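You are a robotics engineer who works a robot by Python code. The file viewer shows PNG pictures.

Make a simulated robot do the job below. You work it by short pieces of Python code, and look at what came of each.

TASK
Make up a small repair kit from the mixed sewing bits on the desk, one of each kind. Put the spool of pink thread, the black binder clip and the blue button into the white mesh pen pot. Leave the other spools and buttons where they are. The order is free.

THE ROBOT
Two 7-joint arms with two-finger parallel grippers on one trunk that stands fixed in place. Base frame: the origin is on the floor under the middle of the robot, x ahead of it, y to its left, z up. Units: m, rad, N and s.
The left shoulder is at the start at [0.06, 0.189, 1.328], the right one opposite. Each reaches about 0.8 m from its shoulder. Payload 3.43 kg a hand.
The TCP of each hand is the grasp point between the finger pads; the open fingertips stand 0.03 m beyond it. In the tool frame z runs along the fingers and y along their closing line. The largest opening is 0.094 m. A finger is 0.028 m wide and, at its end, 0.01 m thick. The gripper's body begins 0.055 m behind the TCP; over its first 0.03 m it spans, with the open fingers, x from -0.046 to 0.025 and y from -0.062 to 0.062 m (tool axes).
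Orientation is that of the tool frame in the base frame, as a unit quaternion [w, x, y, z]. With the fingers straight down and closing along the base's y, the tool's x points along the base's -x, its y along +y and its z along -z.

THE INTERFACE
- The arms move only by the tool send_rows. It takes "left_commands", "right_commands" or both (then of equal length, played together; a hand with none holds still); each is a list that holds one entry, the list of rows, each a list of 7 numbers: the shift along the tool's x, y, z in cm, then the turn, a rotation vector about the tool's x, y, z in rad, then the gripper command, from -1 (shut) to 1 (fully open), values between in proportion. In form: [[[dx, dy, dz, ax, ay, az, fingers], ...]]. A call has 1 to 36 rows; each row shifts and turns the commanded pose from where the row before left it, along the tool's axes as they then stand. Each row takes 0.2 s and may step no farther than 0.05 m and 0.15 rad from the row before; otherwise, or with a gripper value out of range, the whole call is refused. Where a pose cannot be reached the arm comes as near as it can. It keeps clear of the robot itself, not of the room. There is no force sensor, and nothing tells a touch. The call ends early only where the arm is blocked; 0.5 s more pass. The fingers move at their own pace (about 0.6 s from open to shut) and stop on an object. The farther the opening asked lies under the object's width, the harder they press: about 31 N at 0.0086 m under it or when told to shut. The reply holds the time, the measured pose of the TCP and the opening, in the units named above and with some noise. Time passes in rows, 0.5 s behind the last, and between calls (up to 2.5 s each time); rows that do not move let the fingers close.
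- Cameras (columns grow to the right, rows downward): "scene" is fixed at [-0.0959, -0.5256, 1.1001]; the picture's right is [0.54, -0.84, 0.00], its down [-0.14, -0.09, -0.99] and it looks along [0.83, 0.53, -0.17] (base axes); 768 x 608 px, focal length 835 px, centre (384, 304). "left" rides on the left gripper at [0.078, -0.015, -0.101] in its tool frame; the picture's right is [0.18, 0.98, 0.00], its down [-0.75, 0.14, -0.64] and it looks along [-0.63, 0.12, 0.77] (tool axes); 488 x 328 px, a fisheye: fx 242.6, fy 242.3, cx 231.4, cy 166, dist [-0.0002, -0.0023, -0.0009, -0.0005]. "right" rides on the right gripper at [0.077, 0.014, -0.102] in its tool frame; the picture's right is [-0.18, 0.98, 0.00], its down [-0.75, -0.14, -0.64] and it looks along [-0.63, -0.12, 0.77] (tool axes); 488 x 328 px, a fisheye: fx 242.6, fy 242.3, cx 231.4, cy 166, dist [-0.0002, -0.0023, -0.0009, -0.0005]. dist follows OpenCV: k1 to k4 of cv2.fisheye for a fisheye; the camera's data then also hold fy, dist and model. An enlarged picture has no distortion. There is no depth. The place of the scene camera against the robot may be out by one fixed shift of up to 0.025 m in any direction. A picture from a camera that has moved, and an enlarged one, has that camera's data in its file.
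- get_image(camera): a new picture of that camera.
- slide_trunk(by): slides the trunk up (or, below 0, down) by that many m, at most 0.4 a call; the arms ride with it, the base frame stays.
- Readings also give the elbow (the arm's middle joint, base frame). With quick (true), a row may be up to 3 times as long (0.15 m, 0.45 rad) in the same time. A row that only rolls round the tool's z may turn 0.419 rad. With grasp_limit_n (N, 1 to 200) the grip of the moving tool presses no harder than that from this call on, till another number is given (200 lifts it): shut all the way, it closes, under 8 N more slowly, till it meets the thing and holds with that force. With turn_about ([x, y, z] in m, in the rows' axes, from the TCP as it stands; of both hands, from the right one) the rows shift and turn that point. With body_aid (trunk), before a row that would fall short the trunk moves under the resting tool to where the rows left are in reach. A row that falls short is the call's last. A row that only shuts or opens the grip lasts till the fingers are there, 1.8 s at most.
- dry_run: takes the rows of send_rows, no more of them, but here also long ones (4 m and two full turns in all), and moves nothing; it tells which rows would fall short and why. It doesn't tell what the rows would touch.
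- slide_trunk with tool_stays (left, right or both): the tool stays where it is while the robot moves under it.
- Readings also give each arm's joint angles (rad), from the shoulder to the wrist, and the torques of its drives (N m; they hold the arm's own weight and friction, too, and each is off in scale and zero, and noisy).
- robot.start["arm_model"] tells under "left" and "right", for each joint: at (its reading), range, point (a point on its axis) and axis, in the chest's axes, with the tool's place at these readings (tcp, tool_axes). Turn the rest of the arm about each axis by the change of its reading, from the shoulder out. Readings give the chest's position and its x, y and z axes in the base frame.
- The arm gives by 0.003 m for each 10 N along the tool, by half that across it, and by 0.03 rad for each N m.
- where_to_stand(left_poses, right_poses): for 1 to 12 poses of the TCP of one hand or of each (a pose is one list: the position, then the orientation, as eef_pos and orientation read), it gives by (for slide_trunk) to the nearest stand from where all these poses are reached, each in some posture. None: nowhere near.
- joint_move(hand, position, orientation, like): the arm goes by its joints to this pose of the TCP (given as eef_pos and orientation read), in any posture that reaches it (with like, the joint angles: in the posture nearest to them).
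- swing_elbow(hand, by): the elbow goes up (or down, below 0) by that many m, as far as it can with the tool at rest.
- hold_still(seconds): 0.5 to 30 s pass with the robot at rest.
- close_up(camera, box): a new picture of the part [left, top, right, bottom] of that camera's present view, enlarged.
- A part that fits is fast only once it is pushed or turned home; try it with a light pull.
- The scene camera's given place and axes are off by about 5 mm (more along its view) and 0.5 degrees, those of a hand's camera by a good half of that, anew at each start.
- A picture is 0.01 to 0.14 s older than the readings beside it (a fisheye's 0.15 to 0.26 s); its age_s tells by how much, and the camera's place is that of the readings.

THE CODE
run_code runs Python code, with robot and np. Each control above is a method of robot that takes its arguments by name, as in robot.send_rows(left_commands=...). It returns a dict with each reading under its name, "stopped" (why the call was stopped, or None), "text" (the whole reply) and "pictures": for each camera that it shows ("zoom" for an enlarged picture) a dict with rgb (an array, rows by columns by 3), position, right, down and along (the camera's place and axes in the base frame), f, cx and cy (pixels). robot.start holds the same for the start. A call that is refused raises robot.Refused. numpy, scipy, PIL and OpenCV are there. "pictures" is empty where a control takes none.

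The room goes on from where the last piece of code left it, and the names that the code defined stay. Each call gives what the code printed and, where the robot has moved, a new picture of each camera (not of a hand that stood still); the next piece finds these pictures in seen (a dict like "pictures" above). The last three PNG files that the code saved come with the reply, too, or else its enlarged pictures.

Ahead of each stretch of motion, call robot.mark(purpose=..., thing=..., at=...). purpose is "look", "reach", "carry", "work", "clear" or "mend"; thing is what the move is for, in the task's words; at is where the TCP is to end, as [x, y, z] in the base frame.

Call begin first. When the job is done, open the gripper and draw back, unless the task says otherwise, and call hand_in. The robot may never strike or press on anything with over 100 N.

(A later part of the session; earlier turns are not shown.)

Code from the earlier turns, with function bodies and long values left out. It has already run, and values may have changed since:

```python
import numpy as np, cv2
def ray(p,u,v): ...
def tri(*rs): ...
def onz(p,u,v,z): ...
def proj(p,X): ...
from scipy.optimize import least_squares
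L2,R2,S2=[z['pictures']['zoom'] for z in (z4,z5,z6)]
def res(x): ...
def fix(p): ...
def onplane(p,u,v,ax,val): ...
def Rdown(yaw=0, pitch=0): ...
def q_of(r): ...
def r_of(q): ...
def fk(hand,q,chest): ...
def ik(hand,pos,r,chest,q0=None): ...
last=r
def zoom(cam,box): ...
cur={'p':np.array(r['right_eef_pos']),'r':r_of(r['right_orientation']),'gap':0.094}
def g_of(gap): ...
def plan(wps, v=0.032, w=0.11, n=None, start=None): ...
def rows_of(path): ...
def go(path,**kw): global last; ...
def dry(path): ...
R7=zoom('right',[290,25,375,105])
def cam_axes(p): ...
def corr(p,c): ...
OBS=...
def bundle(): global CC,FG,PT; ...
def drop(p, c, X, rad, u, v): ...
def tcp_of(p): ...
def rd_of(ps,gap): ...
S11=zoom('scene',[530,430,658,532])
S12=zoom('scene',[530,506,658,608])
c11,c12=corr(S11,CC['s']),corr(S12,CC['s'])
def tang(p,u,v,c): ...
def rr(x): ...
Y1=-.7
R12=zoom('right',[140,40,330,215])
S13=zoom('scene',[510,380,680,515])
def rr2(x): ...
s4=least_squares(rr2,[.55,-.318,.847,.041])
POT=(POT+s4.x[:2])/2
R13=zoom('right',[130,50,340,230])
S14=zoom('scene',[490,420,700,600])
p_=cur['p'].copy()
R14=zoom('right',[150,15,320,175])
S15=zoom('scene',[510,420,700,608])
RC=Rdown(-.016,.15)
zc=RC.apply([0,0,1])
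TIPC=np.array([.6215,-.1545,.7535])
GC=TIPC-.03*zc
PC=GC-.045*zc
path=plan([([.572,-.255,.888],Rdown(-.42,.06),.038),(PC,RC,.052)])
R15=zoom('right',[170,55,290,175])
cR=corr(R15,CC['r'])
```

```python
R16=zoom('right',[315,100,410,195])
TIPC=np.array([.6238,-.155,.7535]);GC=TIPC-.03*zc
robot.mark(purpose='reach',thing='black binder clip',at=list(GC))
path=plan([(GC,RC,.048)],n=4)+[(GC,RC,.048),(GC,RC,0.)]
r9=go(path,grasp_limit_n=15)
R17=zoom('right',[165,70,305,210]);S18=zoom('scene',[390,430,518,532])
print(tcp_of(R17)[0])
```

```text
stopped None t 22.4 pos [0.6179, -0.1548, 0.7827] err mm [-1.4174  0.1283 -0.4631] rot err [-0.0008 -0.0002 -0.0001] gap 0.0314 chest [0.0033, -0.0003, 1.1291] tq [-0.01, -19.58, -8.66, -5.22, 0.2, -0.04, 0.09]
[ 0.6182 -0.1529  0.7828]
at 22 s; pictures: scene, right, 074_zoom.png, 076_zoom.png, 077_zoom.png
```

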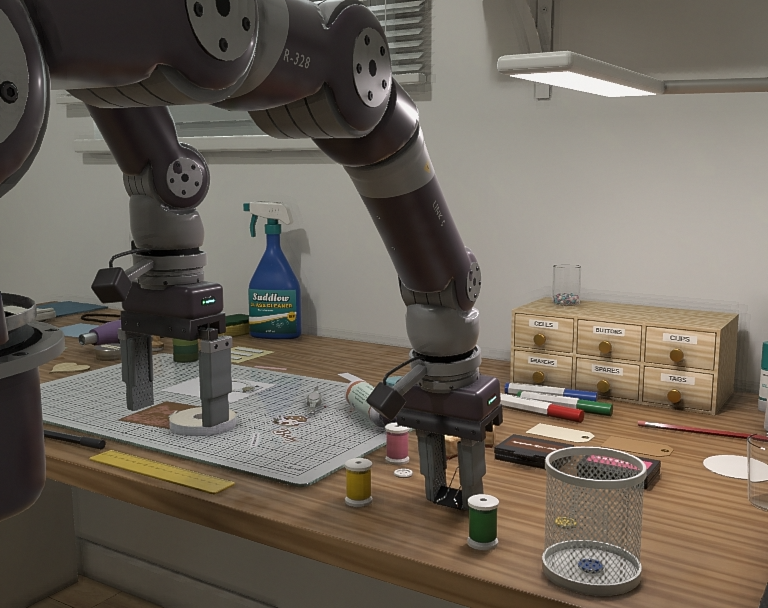

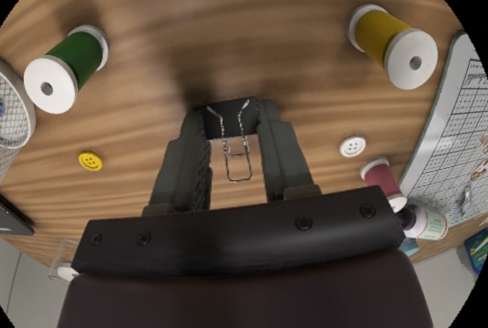

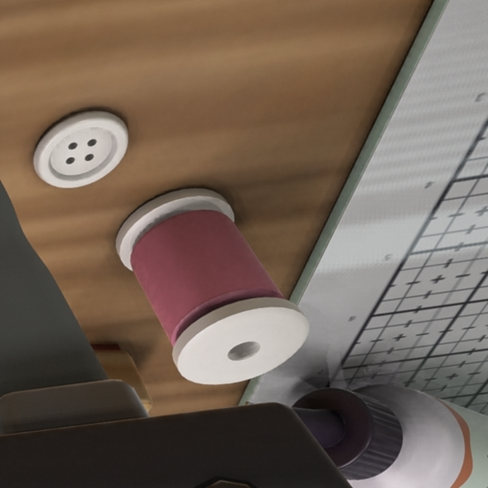

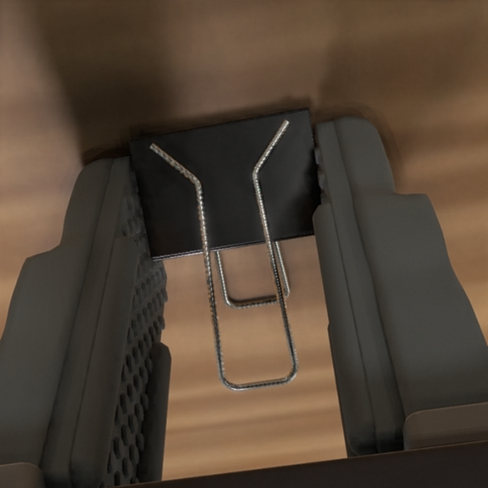

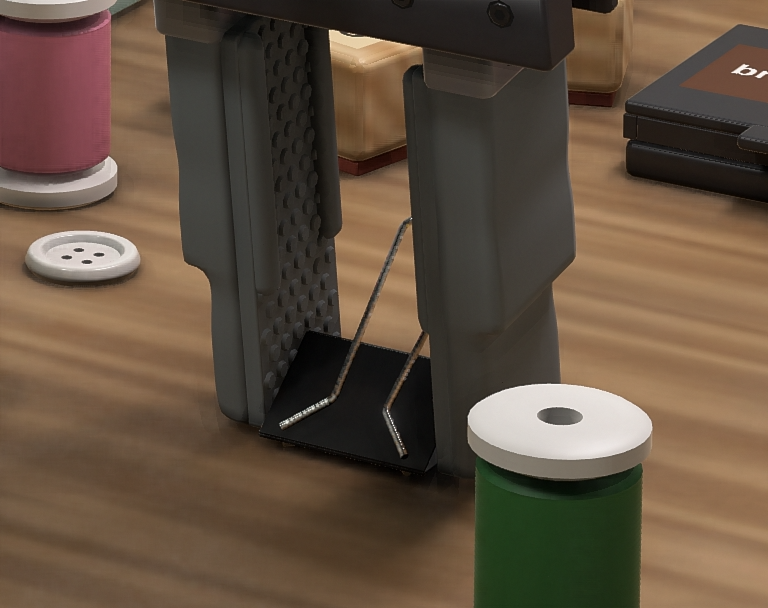

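```python
RV=Rdown(0)
path=plan([([.608,-.158,.835],RC,0),([.573,-.232,.899],Rdown(0,.09),0),([*POT,.897],RV,0)])
print(len(path));print(np.array([p[0] for p in path]));dry(path)
robot.mark(purpose='carry',thing='black binder clip',at=[*POT,.897])
r10=go(path)
R18=zoom('right',[140,40,330,215]);S19=zoom('scene',[510,380,680,515])
print(tcp_of(R18)[0])
```

```text
10
[[ 0.6166 -0.1552  0.799 ]
 [ 0.6103 -0.1571  0.8275]
 [ 0.6021 -0.164   0.8514]
 [ 0.5918 -0.1835  0.8752]
 [ 0.5811 -0.2097  0.8932]
 [ 0.5718 -0.2355  0.899 ]
 [ 0.5639 -0.2617  0.8989]
 [ 0.5567 -0.2905  0.8983]
 [ 0.5524 -0.3104  0.8975]
 [ 0.5506 -0.3199  0.897 ]]
every row is in reach
stopped None t 25.0 pos [0.5498, -0.3197, 0.8963] err mm [-0.7534  0.234  -0.7   ] rot err [-0.     0.     0.002] gap 0.0314 chest [0.0031, -0.0008, 1.1291] tq [-0.38, -18.8, -8.59, -5.01, 0.13, 0.02, 0.15]
[ 0.5504 -0.3198  0.8961]
at 25 s; pictures: scene, right, 081_zoom.png, 082_zoom.png
```

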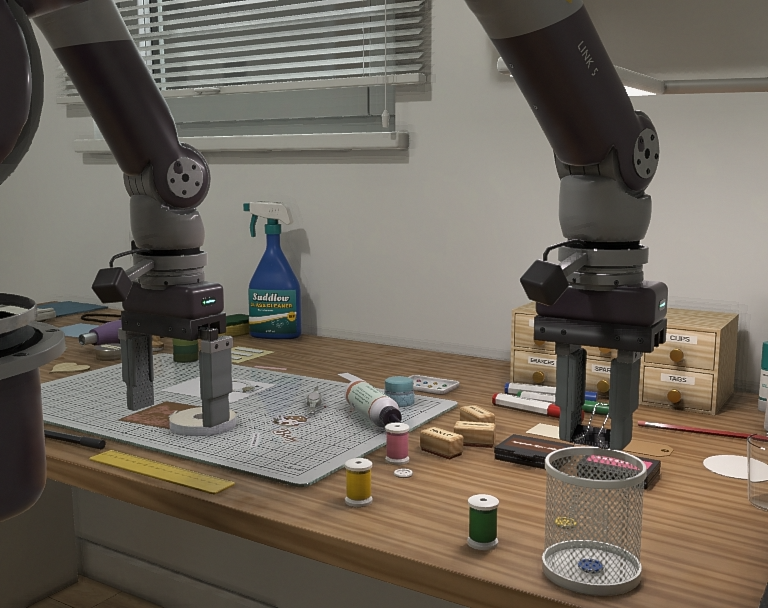

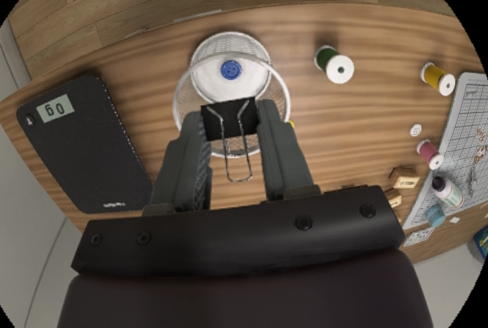

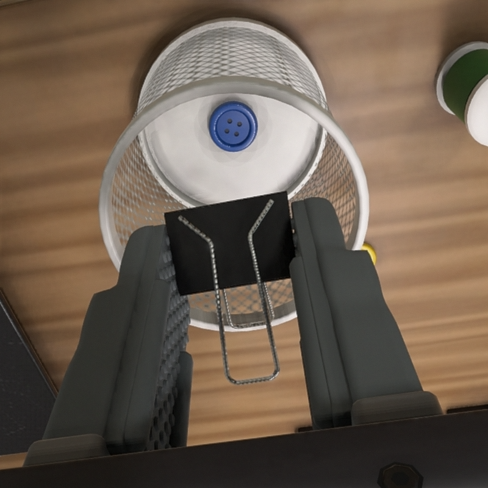

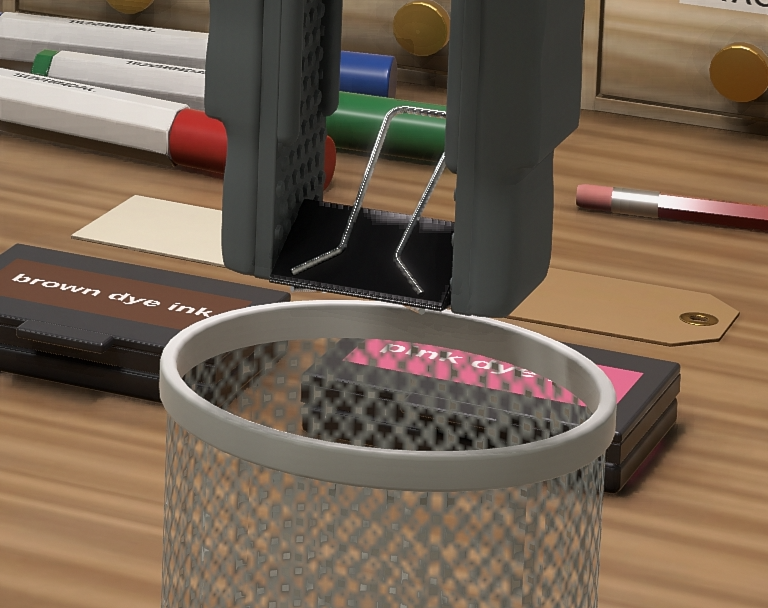

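```python
cR=corr(R18,CC['r']);t18,rm18=tcp_of(R18)
def rr3(x):
    c=x[:2];zr=x[2];ro=.0413;o=[]
    for a in [(99,205),(369,200),(232,75),(232,332),(135,116),(330,113),(117,268),(363,243),(200,329),(290,319)]:o.append(np.linalg.norm(onz(cR,*a,zr-.001)[:2]-c)-ro)
    o.append((zr-.8476)*.5)
    return np.array(o)*1000
s5=least_squares(rr3,[.55,-.32,.8476]);print(s5.x,s5.fun.round(1),'tcp',t18,'reading',r10['right_eef_pos'])
def intool(p,u,v,ax,val):
    t,rm=tcp_of(p);o,d=ray(corr(p,CC['r']),u,v);o=rm.inv().apply(o-t);d=rm.inv().apply(d);return o+d*(val-o[ax])/d[ax]
for a in [(427,194),(25,258)]:print(intool(R17,*a,2,0.),intool(R17,*a,0,.0125))
print('wire end',tri(ray(cR,250,326),ray(corr(S19,CC['s']),0,0))[0]*0+rm18.inv().apply(r_of(r9['right_orientation']).apply([0,0,0])),intool(R17,258,304,2,.036))
```

```text
[ 0.5503 -0.3207  0.848 ] [-0.6 -0.5  0.7  0.5  0.2  0.2 -0.5 -0.3  0.8 -0.3  0.2] tcp [ 0.5504 -0.3198  0.8961] reading [0.5498, -0.3197, 0.8963]
[0.0144 0.0304 0.    ] [0.0125 0.031  0.0031]
[ 0.0143 -0.0308  0.    ] [ 0.0125 -0.0321  0.0029]
wire end [0. 0. 0.] [-0.029  -0.0001  0.036 ]
at 25 s; pictures: none, as the robot has not moved
```

```python
P2=[.5507,-.3203]
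robot.mark(purpose='carry',thing='black binder clip',at=[*P2,.809])
r11=go(plan([([*P2,.809],RV,0)],n=6))
R19=zoom('right',[120,50,350,230]);S20=zoom('scene',[510,420,700,608])
t19=tcp_of(R19)[0];print(t19)
```

```text
stopped None t 26.6 pos [0.5504, -0.3204, 0.8094] err mm [-0.3 -0.1  0.4] rot err [ 0.002 -0.002  0.002] gap 0.0314 chest [0.0031, -0.0009, 1.1291] tq [-0.27, -19.46, -8.11, -4.6, 0.19, 0.06, 0.13]
[ 0.5504 -0.3199  0.8095]
at 27 s; pictures: scene, right, 085_zoom.png, 086_zoom.png
```

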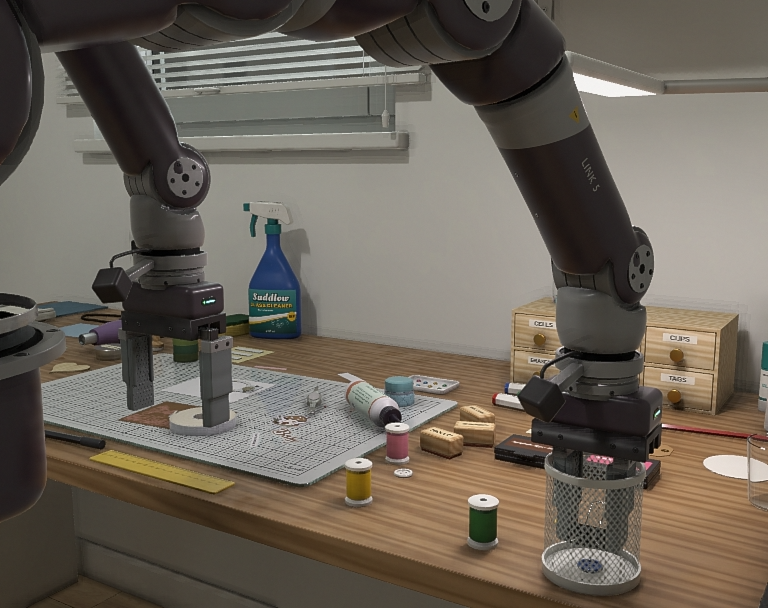

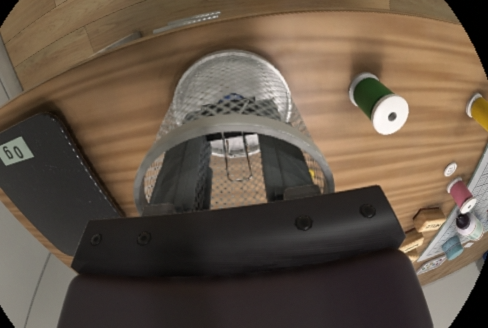

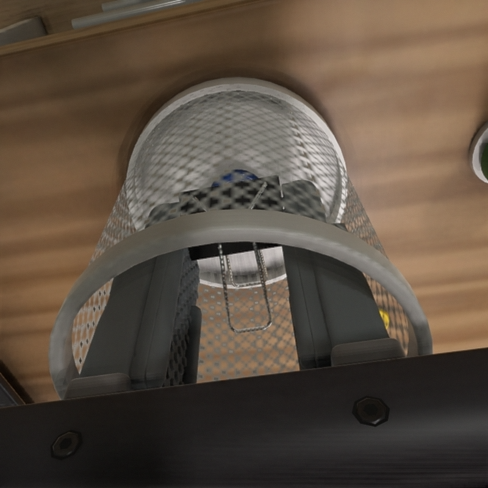

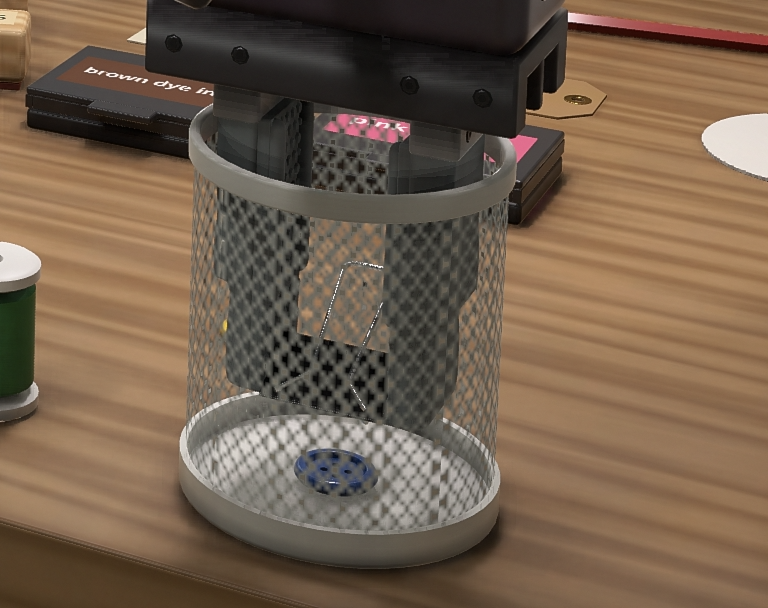

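```python
def shift(a,b,box):
    x0,y0,x1,y1=box;A_=cv2.cvtColor(a,cv2.COLOR_RGB2GRAY).astype(np.float32);B_=cv2.cvtColor(b,cv2.COLOR_RGB2GRAY).astype(np.float32)
    m=cv2.matchTemplate(B_[y0-10:y1+10,x0-10:x1+10],A_[y0:y1,x0:x1],cv2.TM_CCOEFF_NORMED);j,i=np.unravel_index(m.argmax(),m.shape)
    f=lambda l,c,r_:(l-r_)/(2*(l-2*c+r_))
    return round(i-10+f(*m[j,i-1:i+2]),2),round(j-10+f(*m[j-1:j+2,i]),2),round(float(m.max()),2)
for n,b in dict(base_l=(170,440,230,540),base_r=(440,470,510,560),rim_l=(180,120,215,190),pad=(20,60,120,140)).items():print(n,shift(S15['rgb'],S20['rgb'],b),shift(S2['rgb'],S15['rgb'],b))
print('mm/px',.8/S20['f']*1000)
cR=corr(R19,CC['r'])
def rr4(x):
    c=x[:2];zr=x[2];o=[]
    for a in [(50,365),(431,335),(240,209),(130,238),(350,235),(80,285),(405,280)]:o.append(np.linalg.norm(onz(cR,*a,zr-.002)[:2]-c)-.0413)
    o.append((zr-.8478)*.5);return np.array(o)*1000
s6=least_squares(rr4,[.55,-.32,.8476]);print(s6.x,s6.fun.round(1),t19)
Ra=zoom('right',[125,130,215,220]);Rb=zoom('right',[255,120,345,210]);Sa=zoom('scene',[535,425,663,527])
```

```text
base_l (np.float64(-1.79), np.float64(-0.3), 0.97) (np.float64(0.08), np.float64(1.3), 0.99)
base_r (np.float64(-1.9), np.float64(-0.0), 0.99) (np.float64(1.04), np.float64(1.41), 0.99)
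rim_l (np.float64(-2.12), np.float64(0.32), 0.78) (np.float64(0.12), np.float64(1.03), 0.98)
pad (np.float64(-0.01), np.float64(-0.0), 1.0) (np.float64(-0.01), np.float64(0.0), 1.0)
mm/px 0.2961646675551607
[ 0.5495 -0.3198  0.8474] [ 0.4 -0.1  0.9  0.1  0.2 -1.2 -0.5 -0.2] [ 0.5504 -0.3199  0.8095]
at 27 s; pictures: 088_zoom.png, 089_zoom.png, 090_zoom.png
```

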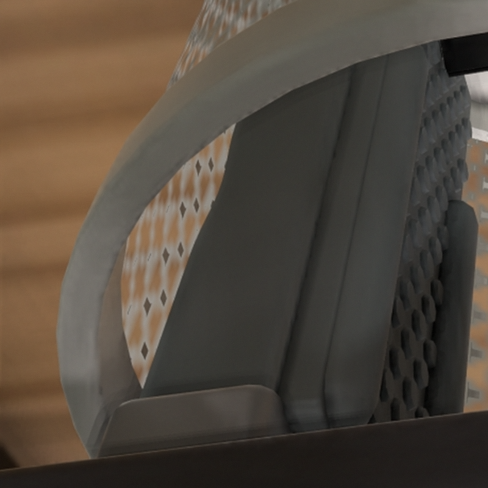

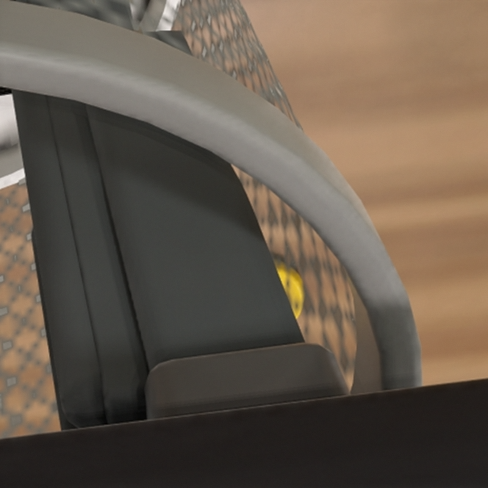

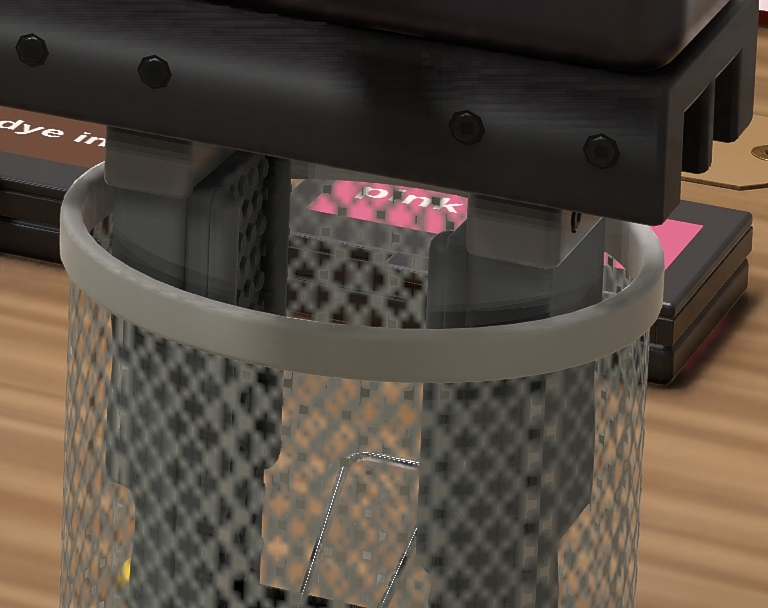

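```python
def warp_to(p,ref):
    k=ref['f']/p['f'];M=np.array([[k,0,ref['cx']-k*p['cx']+.5*(k-1)],[0,k,ref['cy']-k*p['cy']+.5*(k-1)]]);return cv2.warpAffine(p['rgb'],M,(768,608))
for n,p in dict(S11=S11,S12=S12,S13=S13,S14=S14,S15=S15,S19=S19,S20=S20,Sa=Sa).items():
    w=warp_to(p,S2);out=[]
    for m,b in dict(base_l=(175,440,230,540),base_r=(440,470,510,560),rim=(185,150,260,200),rim2=(440,175,520,215),pad=(100,100,170,150)).items():
        try:
            s_=shift(S2['rgb'],w,b)
            if s_[2]>.8:out.append((m,float(s_[0]),float(s_[1])))
        except Exception as e:pass
    print(n,out)
```

```text
S11 [('rim', -0.02, -0.03), ('rim2', 0.14, 0.12)]
S12 [('base_l', 0.03, -0.05), ('base_r', 0.07, 0.06)]
S13 [('rim', -0.15, 0.18), ('rim2', 0.15, 0.15), ('pad', -0.06, 0.04)]
S14 [('base_l', -0.01, -0.06), ('base_r', 0.06, 0.05), ('rim', -0.36, 0.36), ('pad', -0.18, 0.01)]
S15 [('base_l', 0.08, 1.3), ('base_r', 1.04, 1.41), ('rim', -0.14, 1.17), ('rim2', 0.97, 1.14), ('pad', 0.0, -0.02)]
S19 [('rim', -0.18, 1.28), ('rim2', 1.04, 1.35), ('pad', -0.06, 0.04)]
S20 [('base_l', -1.22, 1.93), ('base_r', -0.88, 1.37), ('pad', 0.0, -0.01)]
Sa []
at 27 s; pictures: none, as the robot has not moved
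```

```python
robot.mark(purpose='clear',thing='black binder clip',at=[*P2,.809])
r12=go([(cur['p'],cur['r'],.0349)])
R20=zoom('right',[120,50,350,230]);S21=zoom('scene',[510,420,700,608])
for n,b in dict(base_l=(170,440,230,540),base_r=(440,470,510,560)).items():print(n,shift(S20['rgb'],S21['rgb'],b))
```

```text
stopped None t 27.2 pos [0.55, -0.3207, 0.8093] err mm [-0.7 -0.4  0.3] rot err [0.002 0.    0.002] gap 0.0348 chest [0.0031, -0.0009, 1.1291] tq [-0.1, -18.48, -8.15, -4.19, 0.2, 0.12, 0.11]
base_l (np.float64(-0.24), np.float64(0.15), 0.99)
base_r (np.float64(-0.09), np.float64(0.22), 0.99)
at 27 s; pictures: scene, right, 092_zoom.png, 093_zoom.png
```

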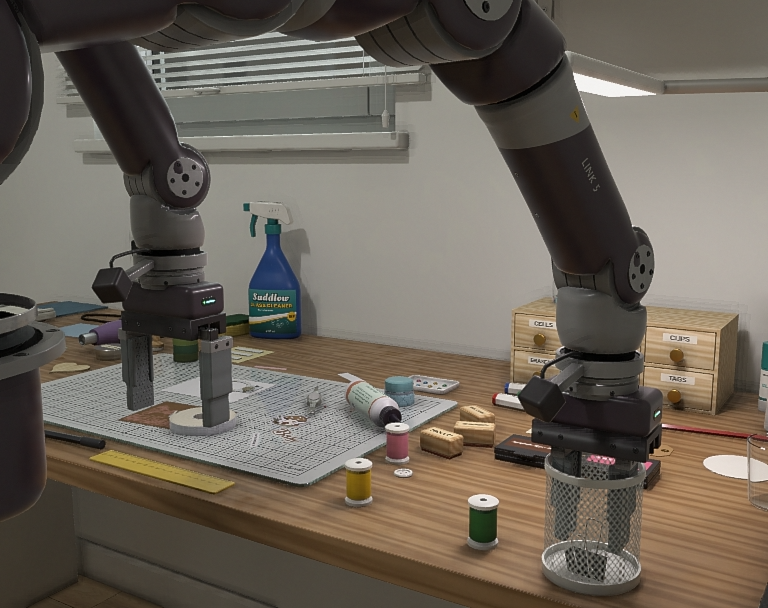

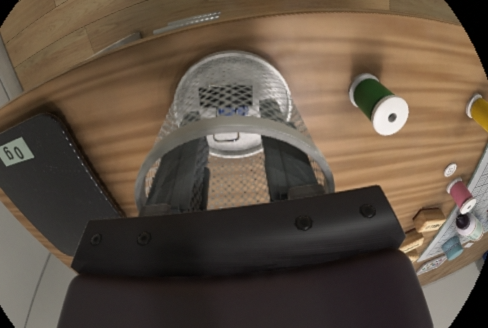

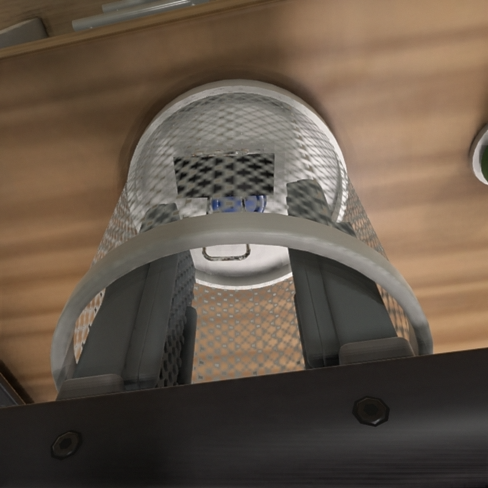

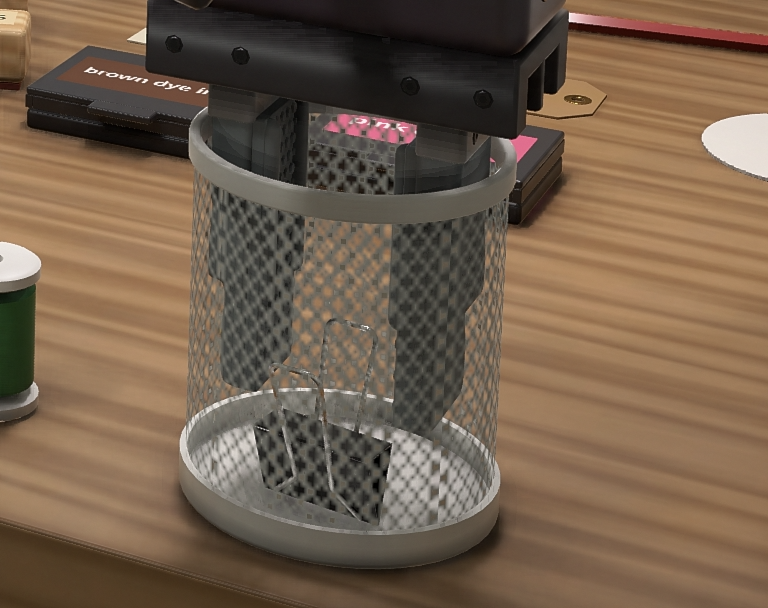

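```python
R21=zoom('right',[180,65,285,170]);S22=zoom('scene',[530,498,658,600])
```

```text
at 27 s; pictures: 095_zoom.png, 096_zoom.png
```

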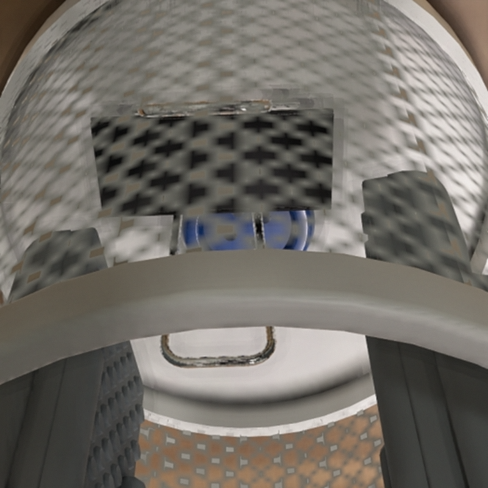

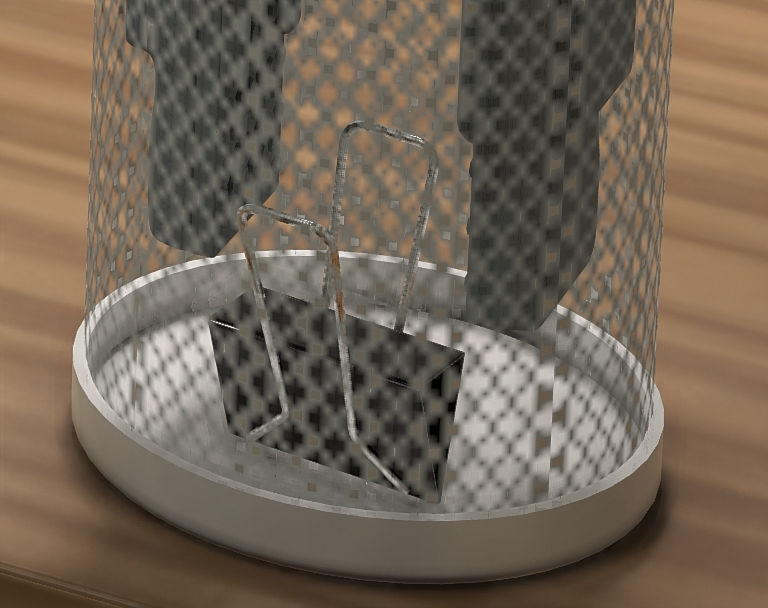

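```python
a,b=corr(R21,CC['r']),corr(S22,CC['s'])
for n,(u1,u2) in dict(wireA=((218,360),(392,132)),wireB=((205,108),(285,218)),back_r=((102,214),(463,352)),back_l=((333,208),(262,288)),front_r=((91,117),(420,388))).items():print(n,tri(ray(a,*u1),ray(b,*u2)))
robot.mark(purpose='clear',thing='black binder clip',at=[*P2,.89])
p_=cur['p'].copy()
path=[(p_,RV,.028)]+plan([([*P2,.89],RV,.028)],n=6,start=dict(p=p_,r=RV,gap=.028))
r13=go(path)
R22=zoom('right',[165,20,305,160]);S23=zoom('scene',[510,420,700,608]);S24=zoom('scene',[330,390,458,492])
for n,b in dict(base_l=(170,440,230,540),base_r=(440,470,510,560)).items():print(n,shift(S21['rgb'],S23['rgb'],b))
```

```text
wireA (array([ 0.5477, -0.3234,  0.7988]), [0.0002, 0.0002])
wireB (array([ 0.5164, -0.3188,  0.7971]), [0.0001, 0.0001])
back_r (array([ 0.5371, -0.3381,  0.7741]), [0.0003, 0.0003])
back_l (array([ 0.543 , -0.3067,  0.7729]), [0.0003, 0.0003])
front_r (array([ 0.5236, -0.3361,  0.7739]), [0.0, 0.0])
stopped None t 29.2 pos [0.5502, -0.3211, 0.8904] err mm [-0.5 -0.8  0.4] rot err [ 0.004 -0.002  0.004] gap 0.0276 chest [0.003, -0.0008, 1.1291] tq [-0.21, -17.93, -8.81, -5.19, 0.13, 0.11, 0.13]
base_l (np.float64(0.02), np.float64(0.03), 0.97)
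base_r (np.float64(-0.0), np.float64(0.04), 0.98)
at 29 s; pictures: scene, right, 098_zoom.png, 099_zoom.png, 100_zoom.png
```

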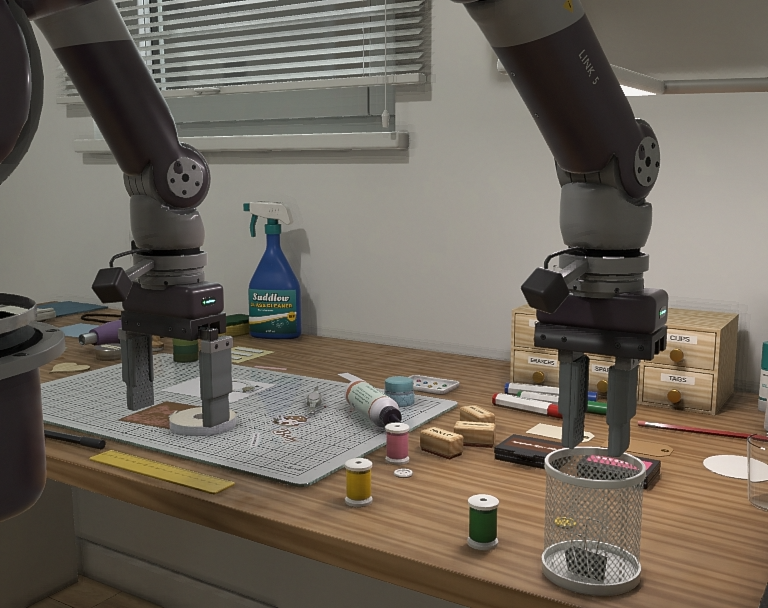

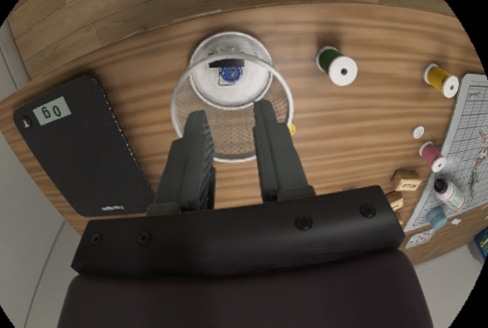

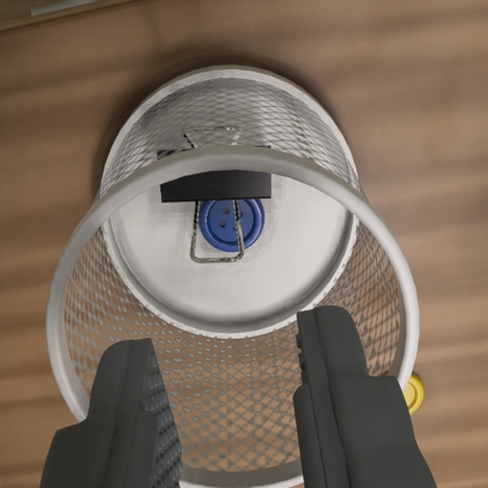

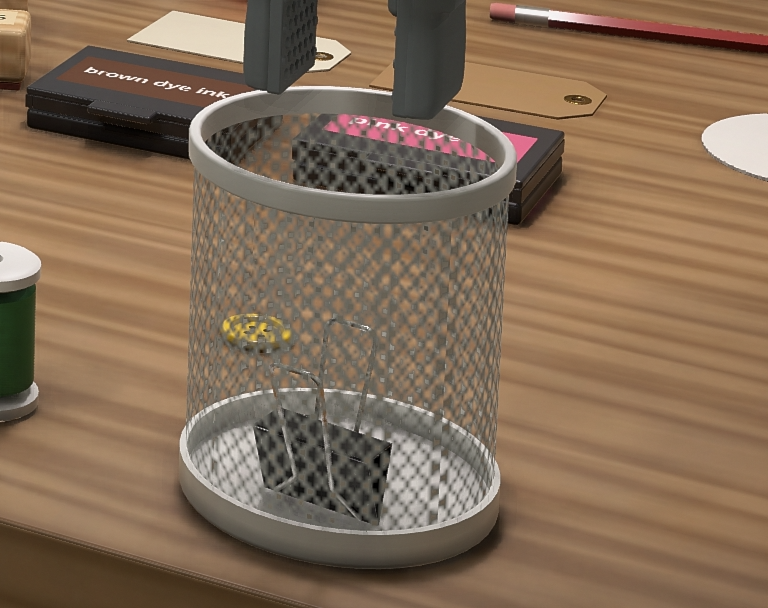

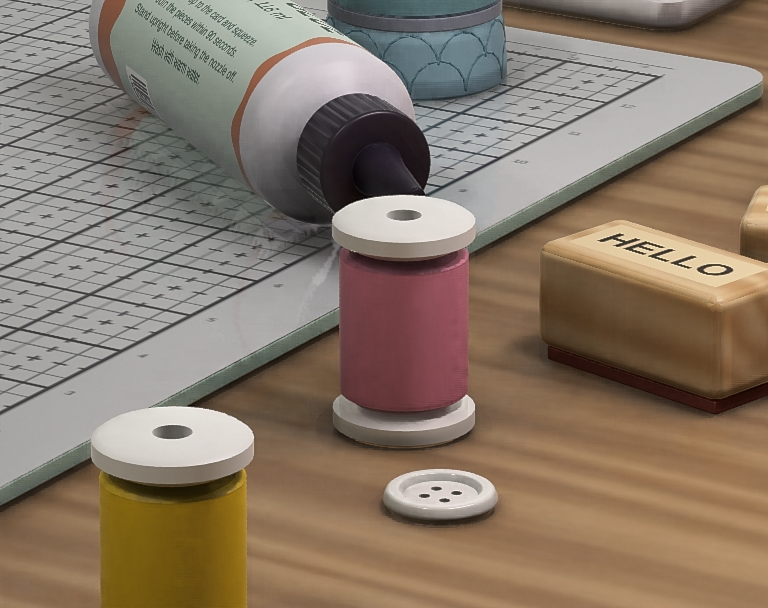

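```python
OBS['pink']+=[('r',R16,244,351),('s',S24,404,215)]
PK,e=tri(*[ray(corr(p,CC[c]),u,v) for c,p,u,v in OBS['pink']]);print(PK,e)
TH=.40;YS=.2;RS=Rdown(YS,TH);zs=RS.apply([0,0,1]);fw=np.array([np.cos(YS),np.sin(YS),0])
TIPS=PK-.004*fw-[0,0,.011];GS=TIPS-.03*zs;PS=GS-.035*zs+[0,0,.008]
path=plan([([.582,-.225,.892],Rdown(.07,.16),.036),([.635,-.10,.872],Rdown(.17,.34),.05),(PS,RS,.052)],v=.036)
print(len(path),PS,GS);ch=np.array(last['chest position'])
for P,Rr,g in path+[(GS,RS,0)]:
    q,e=ik('right',P,Rr,ch);print(P,round(e,1),q.round(2),fk('right',q,ch)[2][5].round(3))
dry(path+plan([(GS,RS,.05)],start=dict(p=PS,r=RS,gap=.05)))
```

```text
[ 0.6941 -0.0399  0.7927] [0.0003, 0.0003, 0.0008, 0.0003]
11 [ 0.6654 -0.0457  0.8496] [ 0.6788 -0.043   0.8093]
[ 0.5553 -0.3048  0.8908] 0.0 [ 0.23  0.98  0.11  1.28  0.01  0.76 -0.25] [ 0.55  -0.305  1.096]
[ 0.565  -0.2741  0.8917] 0.0 [ 0.17  0.95  0.12  1.31  0.03  0.68 -0.23] [ 0.549 -0.275  1.096]
[ 0.5753 -0.2437  0.892 ] 0.0 [ 0.11  0.93  0.13  1.33  0.04  0.62 -0.2 ] [ 0.549 -0.245  1.095]
[ 0.5862 -0.2137  0.8918] 0.0 [ 0.06  0.93  0.14  1.34  0.05  0.56 -0.17] [ 0.55  -0.217  1.094]
[ 0.5979 -0.1837  0.8892] 0.0 [-0.    0.95  0.14  1.32  0.05  0.52 -0.14] [ 0.554 -0.189  1.089]
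[ 0.6102 -0.1541  0.8843] 0.0 [-0.06  0.98  0.13  1.29  0.04  0.49 -0.11] [ 0.558 -0.161  1.082]
[ 0.623  -0.1251  0.8781] 0.0 [-0.11  1.02  0.12  1.24  0.03  0.45 -0.07] [ 0.563 -0.134  1.074]
[ 0.6365 -0.097   0.8712] 0.0 [-0.16  1.08  0.1   1.18  0.01  0.43 -0.03] [ 0.568 -0.109  1.064]
[ 0.6509 -0.0702  0.8614] 0.0 [-0.2   1.16  0.07  1.09 -0.01  0.44  0.02] [ 0.578 -0.084  1.052]
[ 0.6608 -0.0534  0.8534] 0.0 [-0.23  1.23  0.05  1.02 -0.02  0.46  0.05] [ 0.584 -0.069  1.043]
[ 0.6654 -0.0457  0.8496] 0.0 [-0.24  1.26  0.03  0.98 -0.03  0.47  0.06] [ 0.587 -0.062  1.038]
[ 0.6788 -0.043   0.8093] 0.0 [-0.24  1.46 -0.03  0.8  -0.03  0.52  0.06] [ 0.6   -0.059  0.998]
every row is in reach
at 29 s; pictures: scene
```

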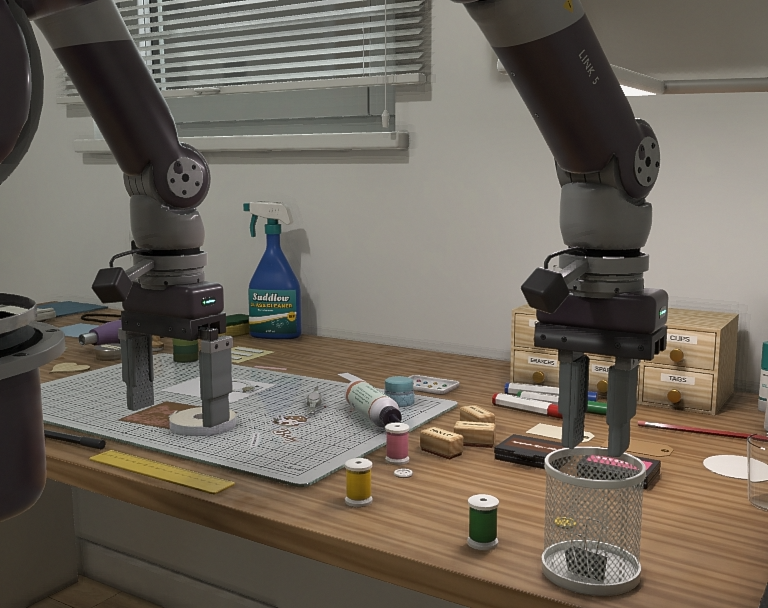

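```python
robot.mark(purpose='reach',thing='spool of pink thread',at=list(PS))
r14=go(path)
R23=zoom('right',[170,45,295,170]);S25=zoom('scene',[330,390,458,492])
print(tcp_of(R23)[0],proj(corr(R23,CC['r']),PK))
```

```text
stopped None t 32.0 pos [0.6624, -0.0445, 0.8503] err mm [-3.0097  1.2297  0.7498] rot err [ 0.0029 -0.0024 -0.0012] gap 0.0518 chest [0.0021, 0.0001, 1.1354] tq [-0.27, -21.02, -8.99, -5.37, 0.19, -0.53, 0.08]
[ 0.6626 -0.0434  0.8508] [236.1675 269.5369]
at 32 s; pictures: scene, right, 105_zoom.png, 106_zoom.png
```

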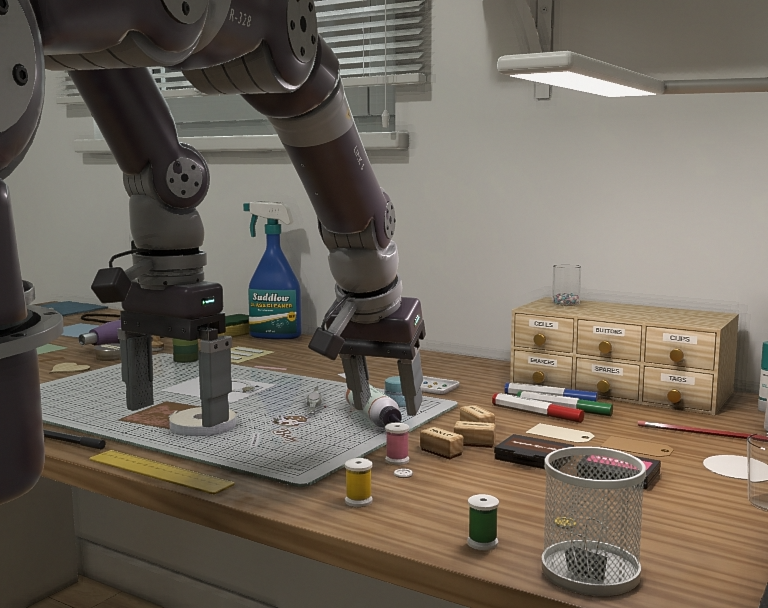

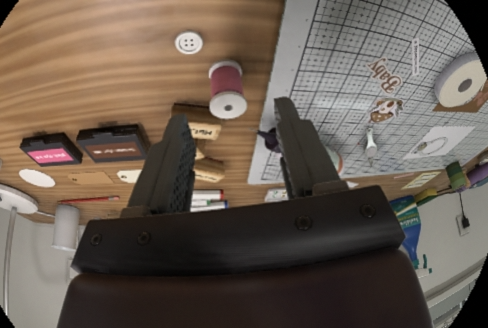

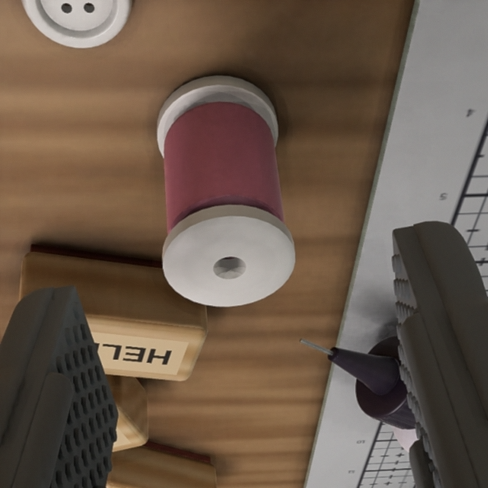

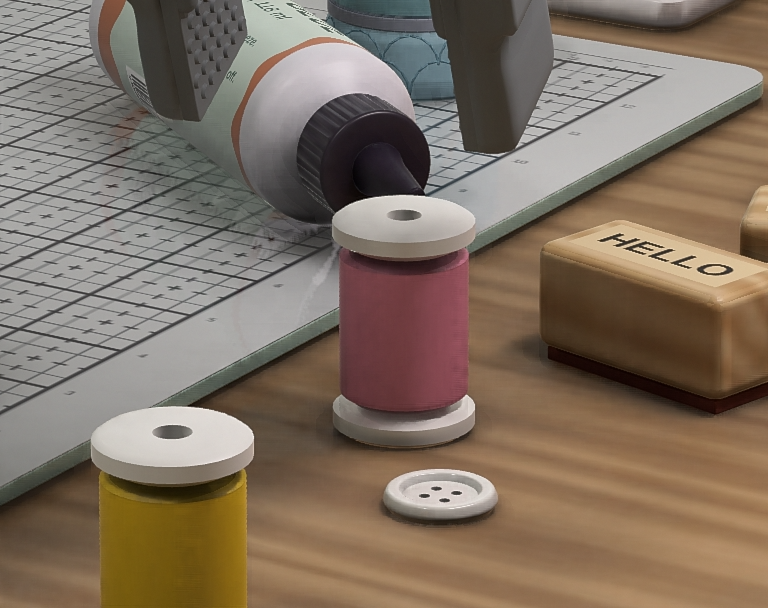

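```python
G2=GS+[.003,-.002,-.001]
robot.mark(purpose='reach',thing='spool of pink thread',at=list(G2))
path=plan([(G2,RS,.044)],n=4)+[(G2,RS,.044),(G2,RS,0.)]
r15=go(path,grasp_limit_n=15)
R24=zoom('right',[170,55,295,180]);S26=zoom('scene',[330,390,458,492])
print(tcp_of(R24)[0],GS)
```

```text
stopped None t 34.5 pos [0.6799, -0.0445, 0.8096] err mm [-1.8677  0.5219  1.2869] rot err [ 0.0042 -0.0003  0.0012] gap 0.0268 chest [0.0034, 0.0006, 1.1286] tq [-0.87, -20.05, -9.09, -5.55, 0.09, -0.32, 0.17]
[ 0.68   -0.0445  0.8086] [ 0.6788 -0.043   0.8093]
at 34 s; pictures: scene, right, 109_zoom.png, 110_zoom.png
```

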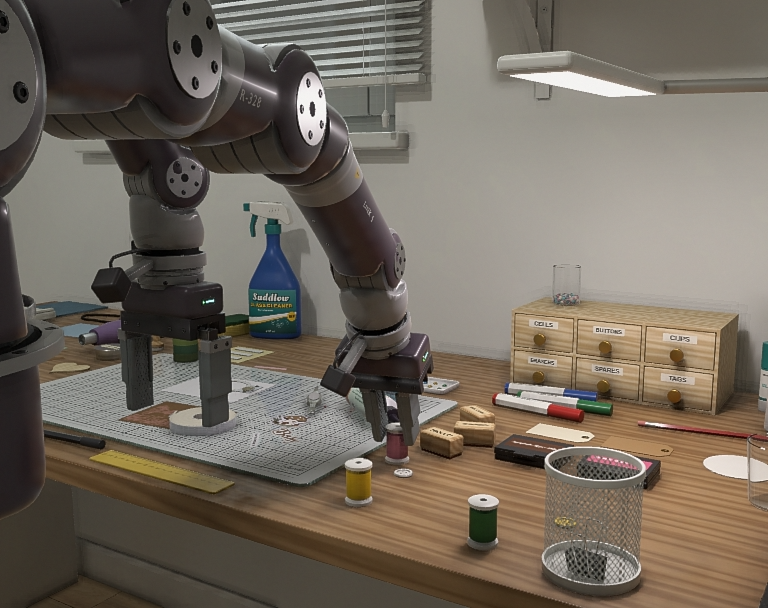

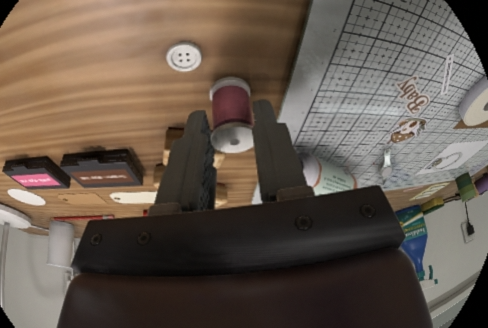

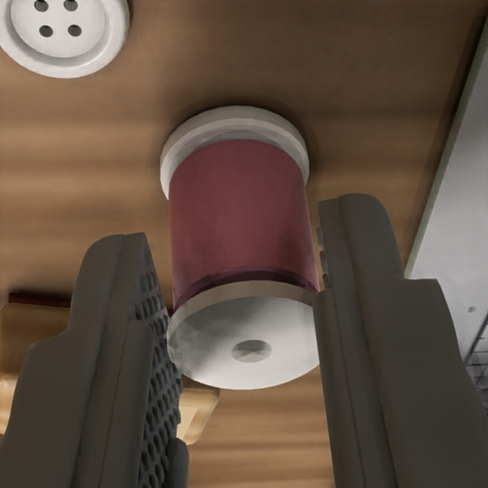

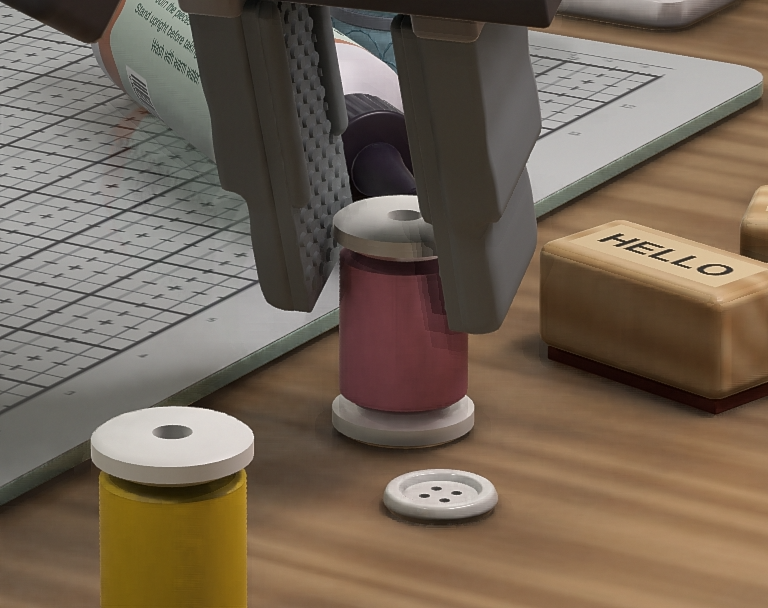

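```python
YP=-.186;RP=Rdown(YP,TH);fp=np.array([np.cos(YP),np.sin(YP)]);POT2=np.array([.5498,-.3200]);T2=POT2-.001*fp
path=plan([([.672,-.05,.86],RS,0),([.63,-.135,.912],Rdown(.08,TH),0),([.585,-.24,.922],Rdown(-.08,TH),0),([*T2,.92],RP,0)],v=.036)
print(len(path));print(np.array([p[0] for p in path]));dry(path)
robot.mark(purpose='carry',thing='spool of pink thread',at=[*T2,.92])
r16=go(path)
R25=zoom('right',[140,5,330,185]);S27=zoom('scene',[510,380,680,515])
print(tcp_of(R25)[0])
```

```text
13
[[ 0.6795 -0.0456  0.8261]
 [ 0.6732 -0.0492  0.8563]
 [ 0.664  -0.061   0.8772]
 [ 0.6512 -0.0871  0.8952]
 [ 0.6375 -0.1183  0.9079]
 [ 0.6247 -0.1467  0.914 ]
 [ 0.6124 -0.1753  0.9179]
 [ 0.6    -0.205   0.9207]
 [ 0.5874 -0.2346  0.922 ]
 [ 0.5745 -0.2635  0.9219]
 [ 0.5614 -0.2924  0.9214]
 [ 0.5528 -0.3112  0.9206]
 [ 0.5488 -0.3198  0.92  ]]
every row is in reach
stopped None t 37.6 pos [0.5451, -0.321, 0.9207] err mm [-3.7172 -1.1849  0.7   ] rot err [ 0.0026 -0.0025  0.0007] gap 0.0268 chest [0.0031, -0.0012, 1.1284] tq [-0.72, -15.58, -8.33, -4.51, 0.13, -0.51, 0.17]
[ 0.5472 -0.3196  0.9209]
at 38 s; pictures: scene, right, 114_zoom.png, 115_zoom.png
```

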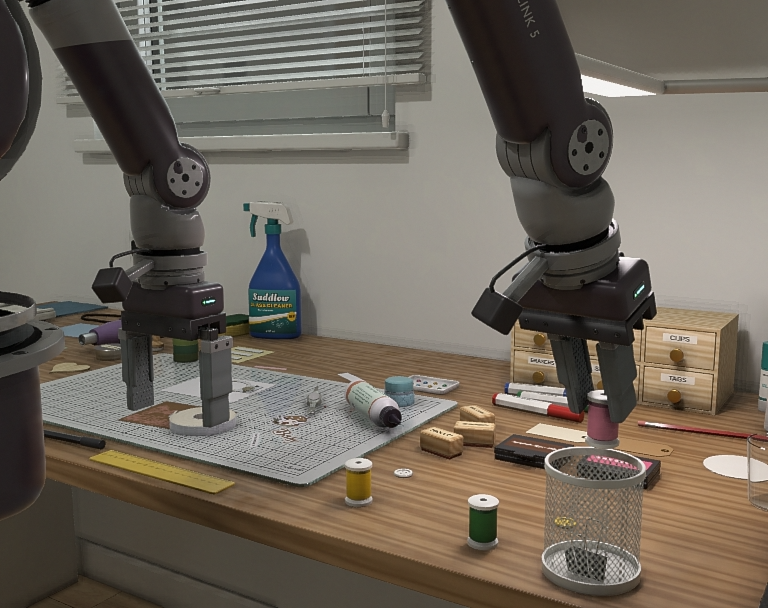

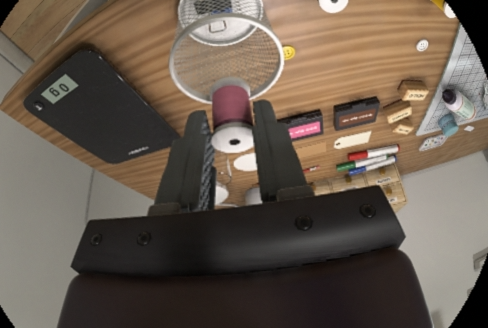

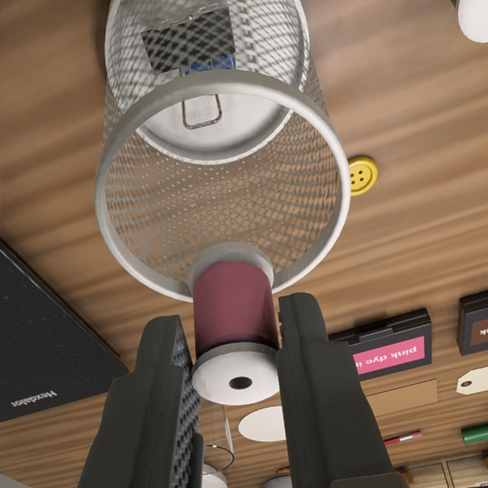

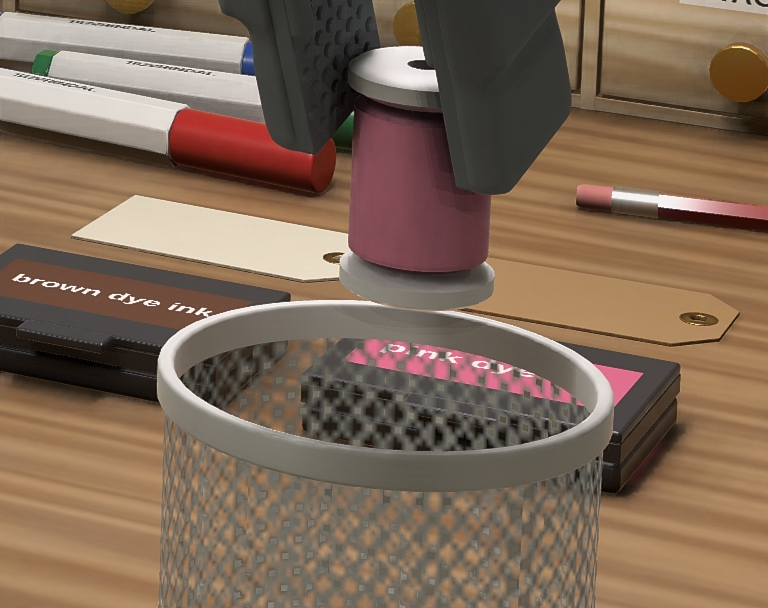

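```python
cR=corr(R25,CC['r']);t25=tcp_of(R25)[0]
top,e=tri(ray(cR,240,382),ray(corr(S27,CC['s']),425,65));print('spool top',top,e)
def rr5(x):
    c=x[:2];zr=x[2];o=[]
    for a in [(95,200),(351,190),(225,70),(130,108),(315,102),(135,277),(315,272),(185,300)]:o.append(np.linalg.norm(onz(cR,*a,zr-.001)[:2]-c)-.0413)
    o.append((zr-.8478)*.5);return np.array(o)*1000
s7=least_squares(rr5,[.55,-.32,.8476]);print(s7.x,s7.fun.round(1),t25,'spool rel',top[:2]-s7.x[:2])
want=(s7.x[:2]+POT2)/2-.001*fp;T3=T2+(want-t25[:2])*.8;print(T3)
assert np.linalg.norm(T3-T2)<.004
robot.mark(purpose='carry',thing='spool of pink thread',at=[*T3,.852])
r17=go(plan([([*T3,.852],RP,0)],n=6))
R26=zoom('right',[130,10,330,200]);S28=zoom('scene',[510,420,700,608])
print(tcp_of(R26)[0])
for n,b in dict(base_l=(170,440,230,540),base_r=(440,470,510,560)).items():print(n,shift(S23['rgb'],S28['rgb'],b))
```

```text
spool top [ 0.5605 -0.3222  0.9044] [0.0002, 0.0002]
[ 0.5488 -0.318   0.8499] [-0.7 -1.4  0.9  0.8  0.1  0.1  1.6  0.2  1. ] [ 0.5472 -0.3196  0.9209] spool rel [ 0.0117 -0.0041]
[ 0.5497 -0.3192]
stopped None t 39.0 pos [0.5486, -0.3191, 0.8514] err mm [-1.0691  0.1216 -0.6   ] rot err [ 0.0022 -0.0025  0.0026] gap 0.0268 chest [0.0032, -0.0013, 1.1284] tq [-0.34, -16.2, -8.42, -4.09, 0.09, -0.44, 0.15]
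[ 0.5476 -0.3176  0.8532]
base_l (np.float64(0.2), np.float64(0.58), 0.99)
base_r (np.float64(0.12), np.float64(0.85), 0.98)
at 39 s; pictures: scene, right, 118_zoom.png, 119_zoom.png
```

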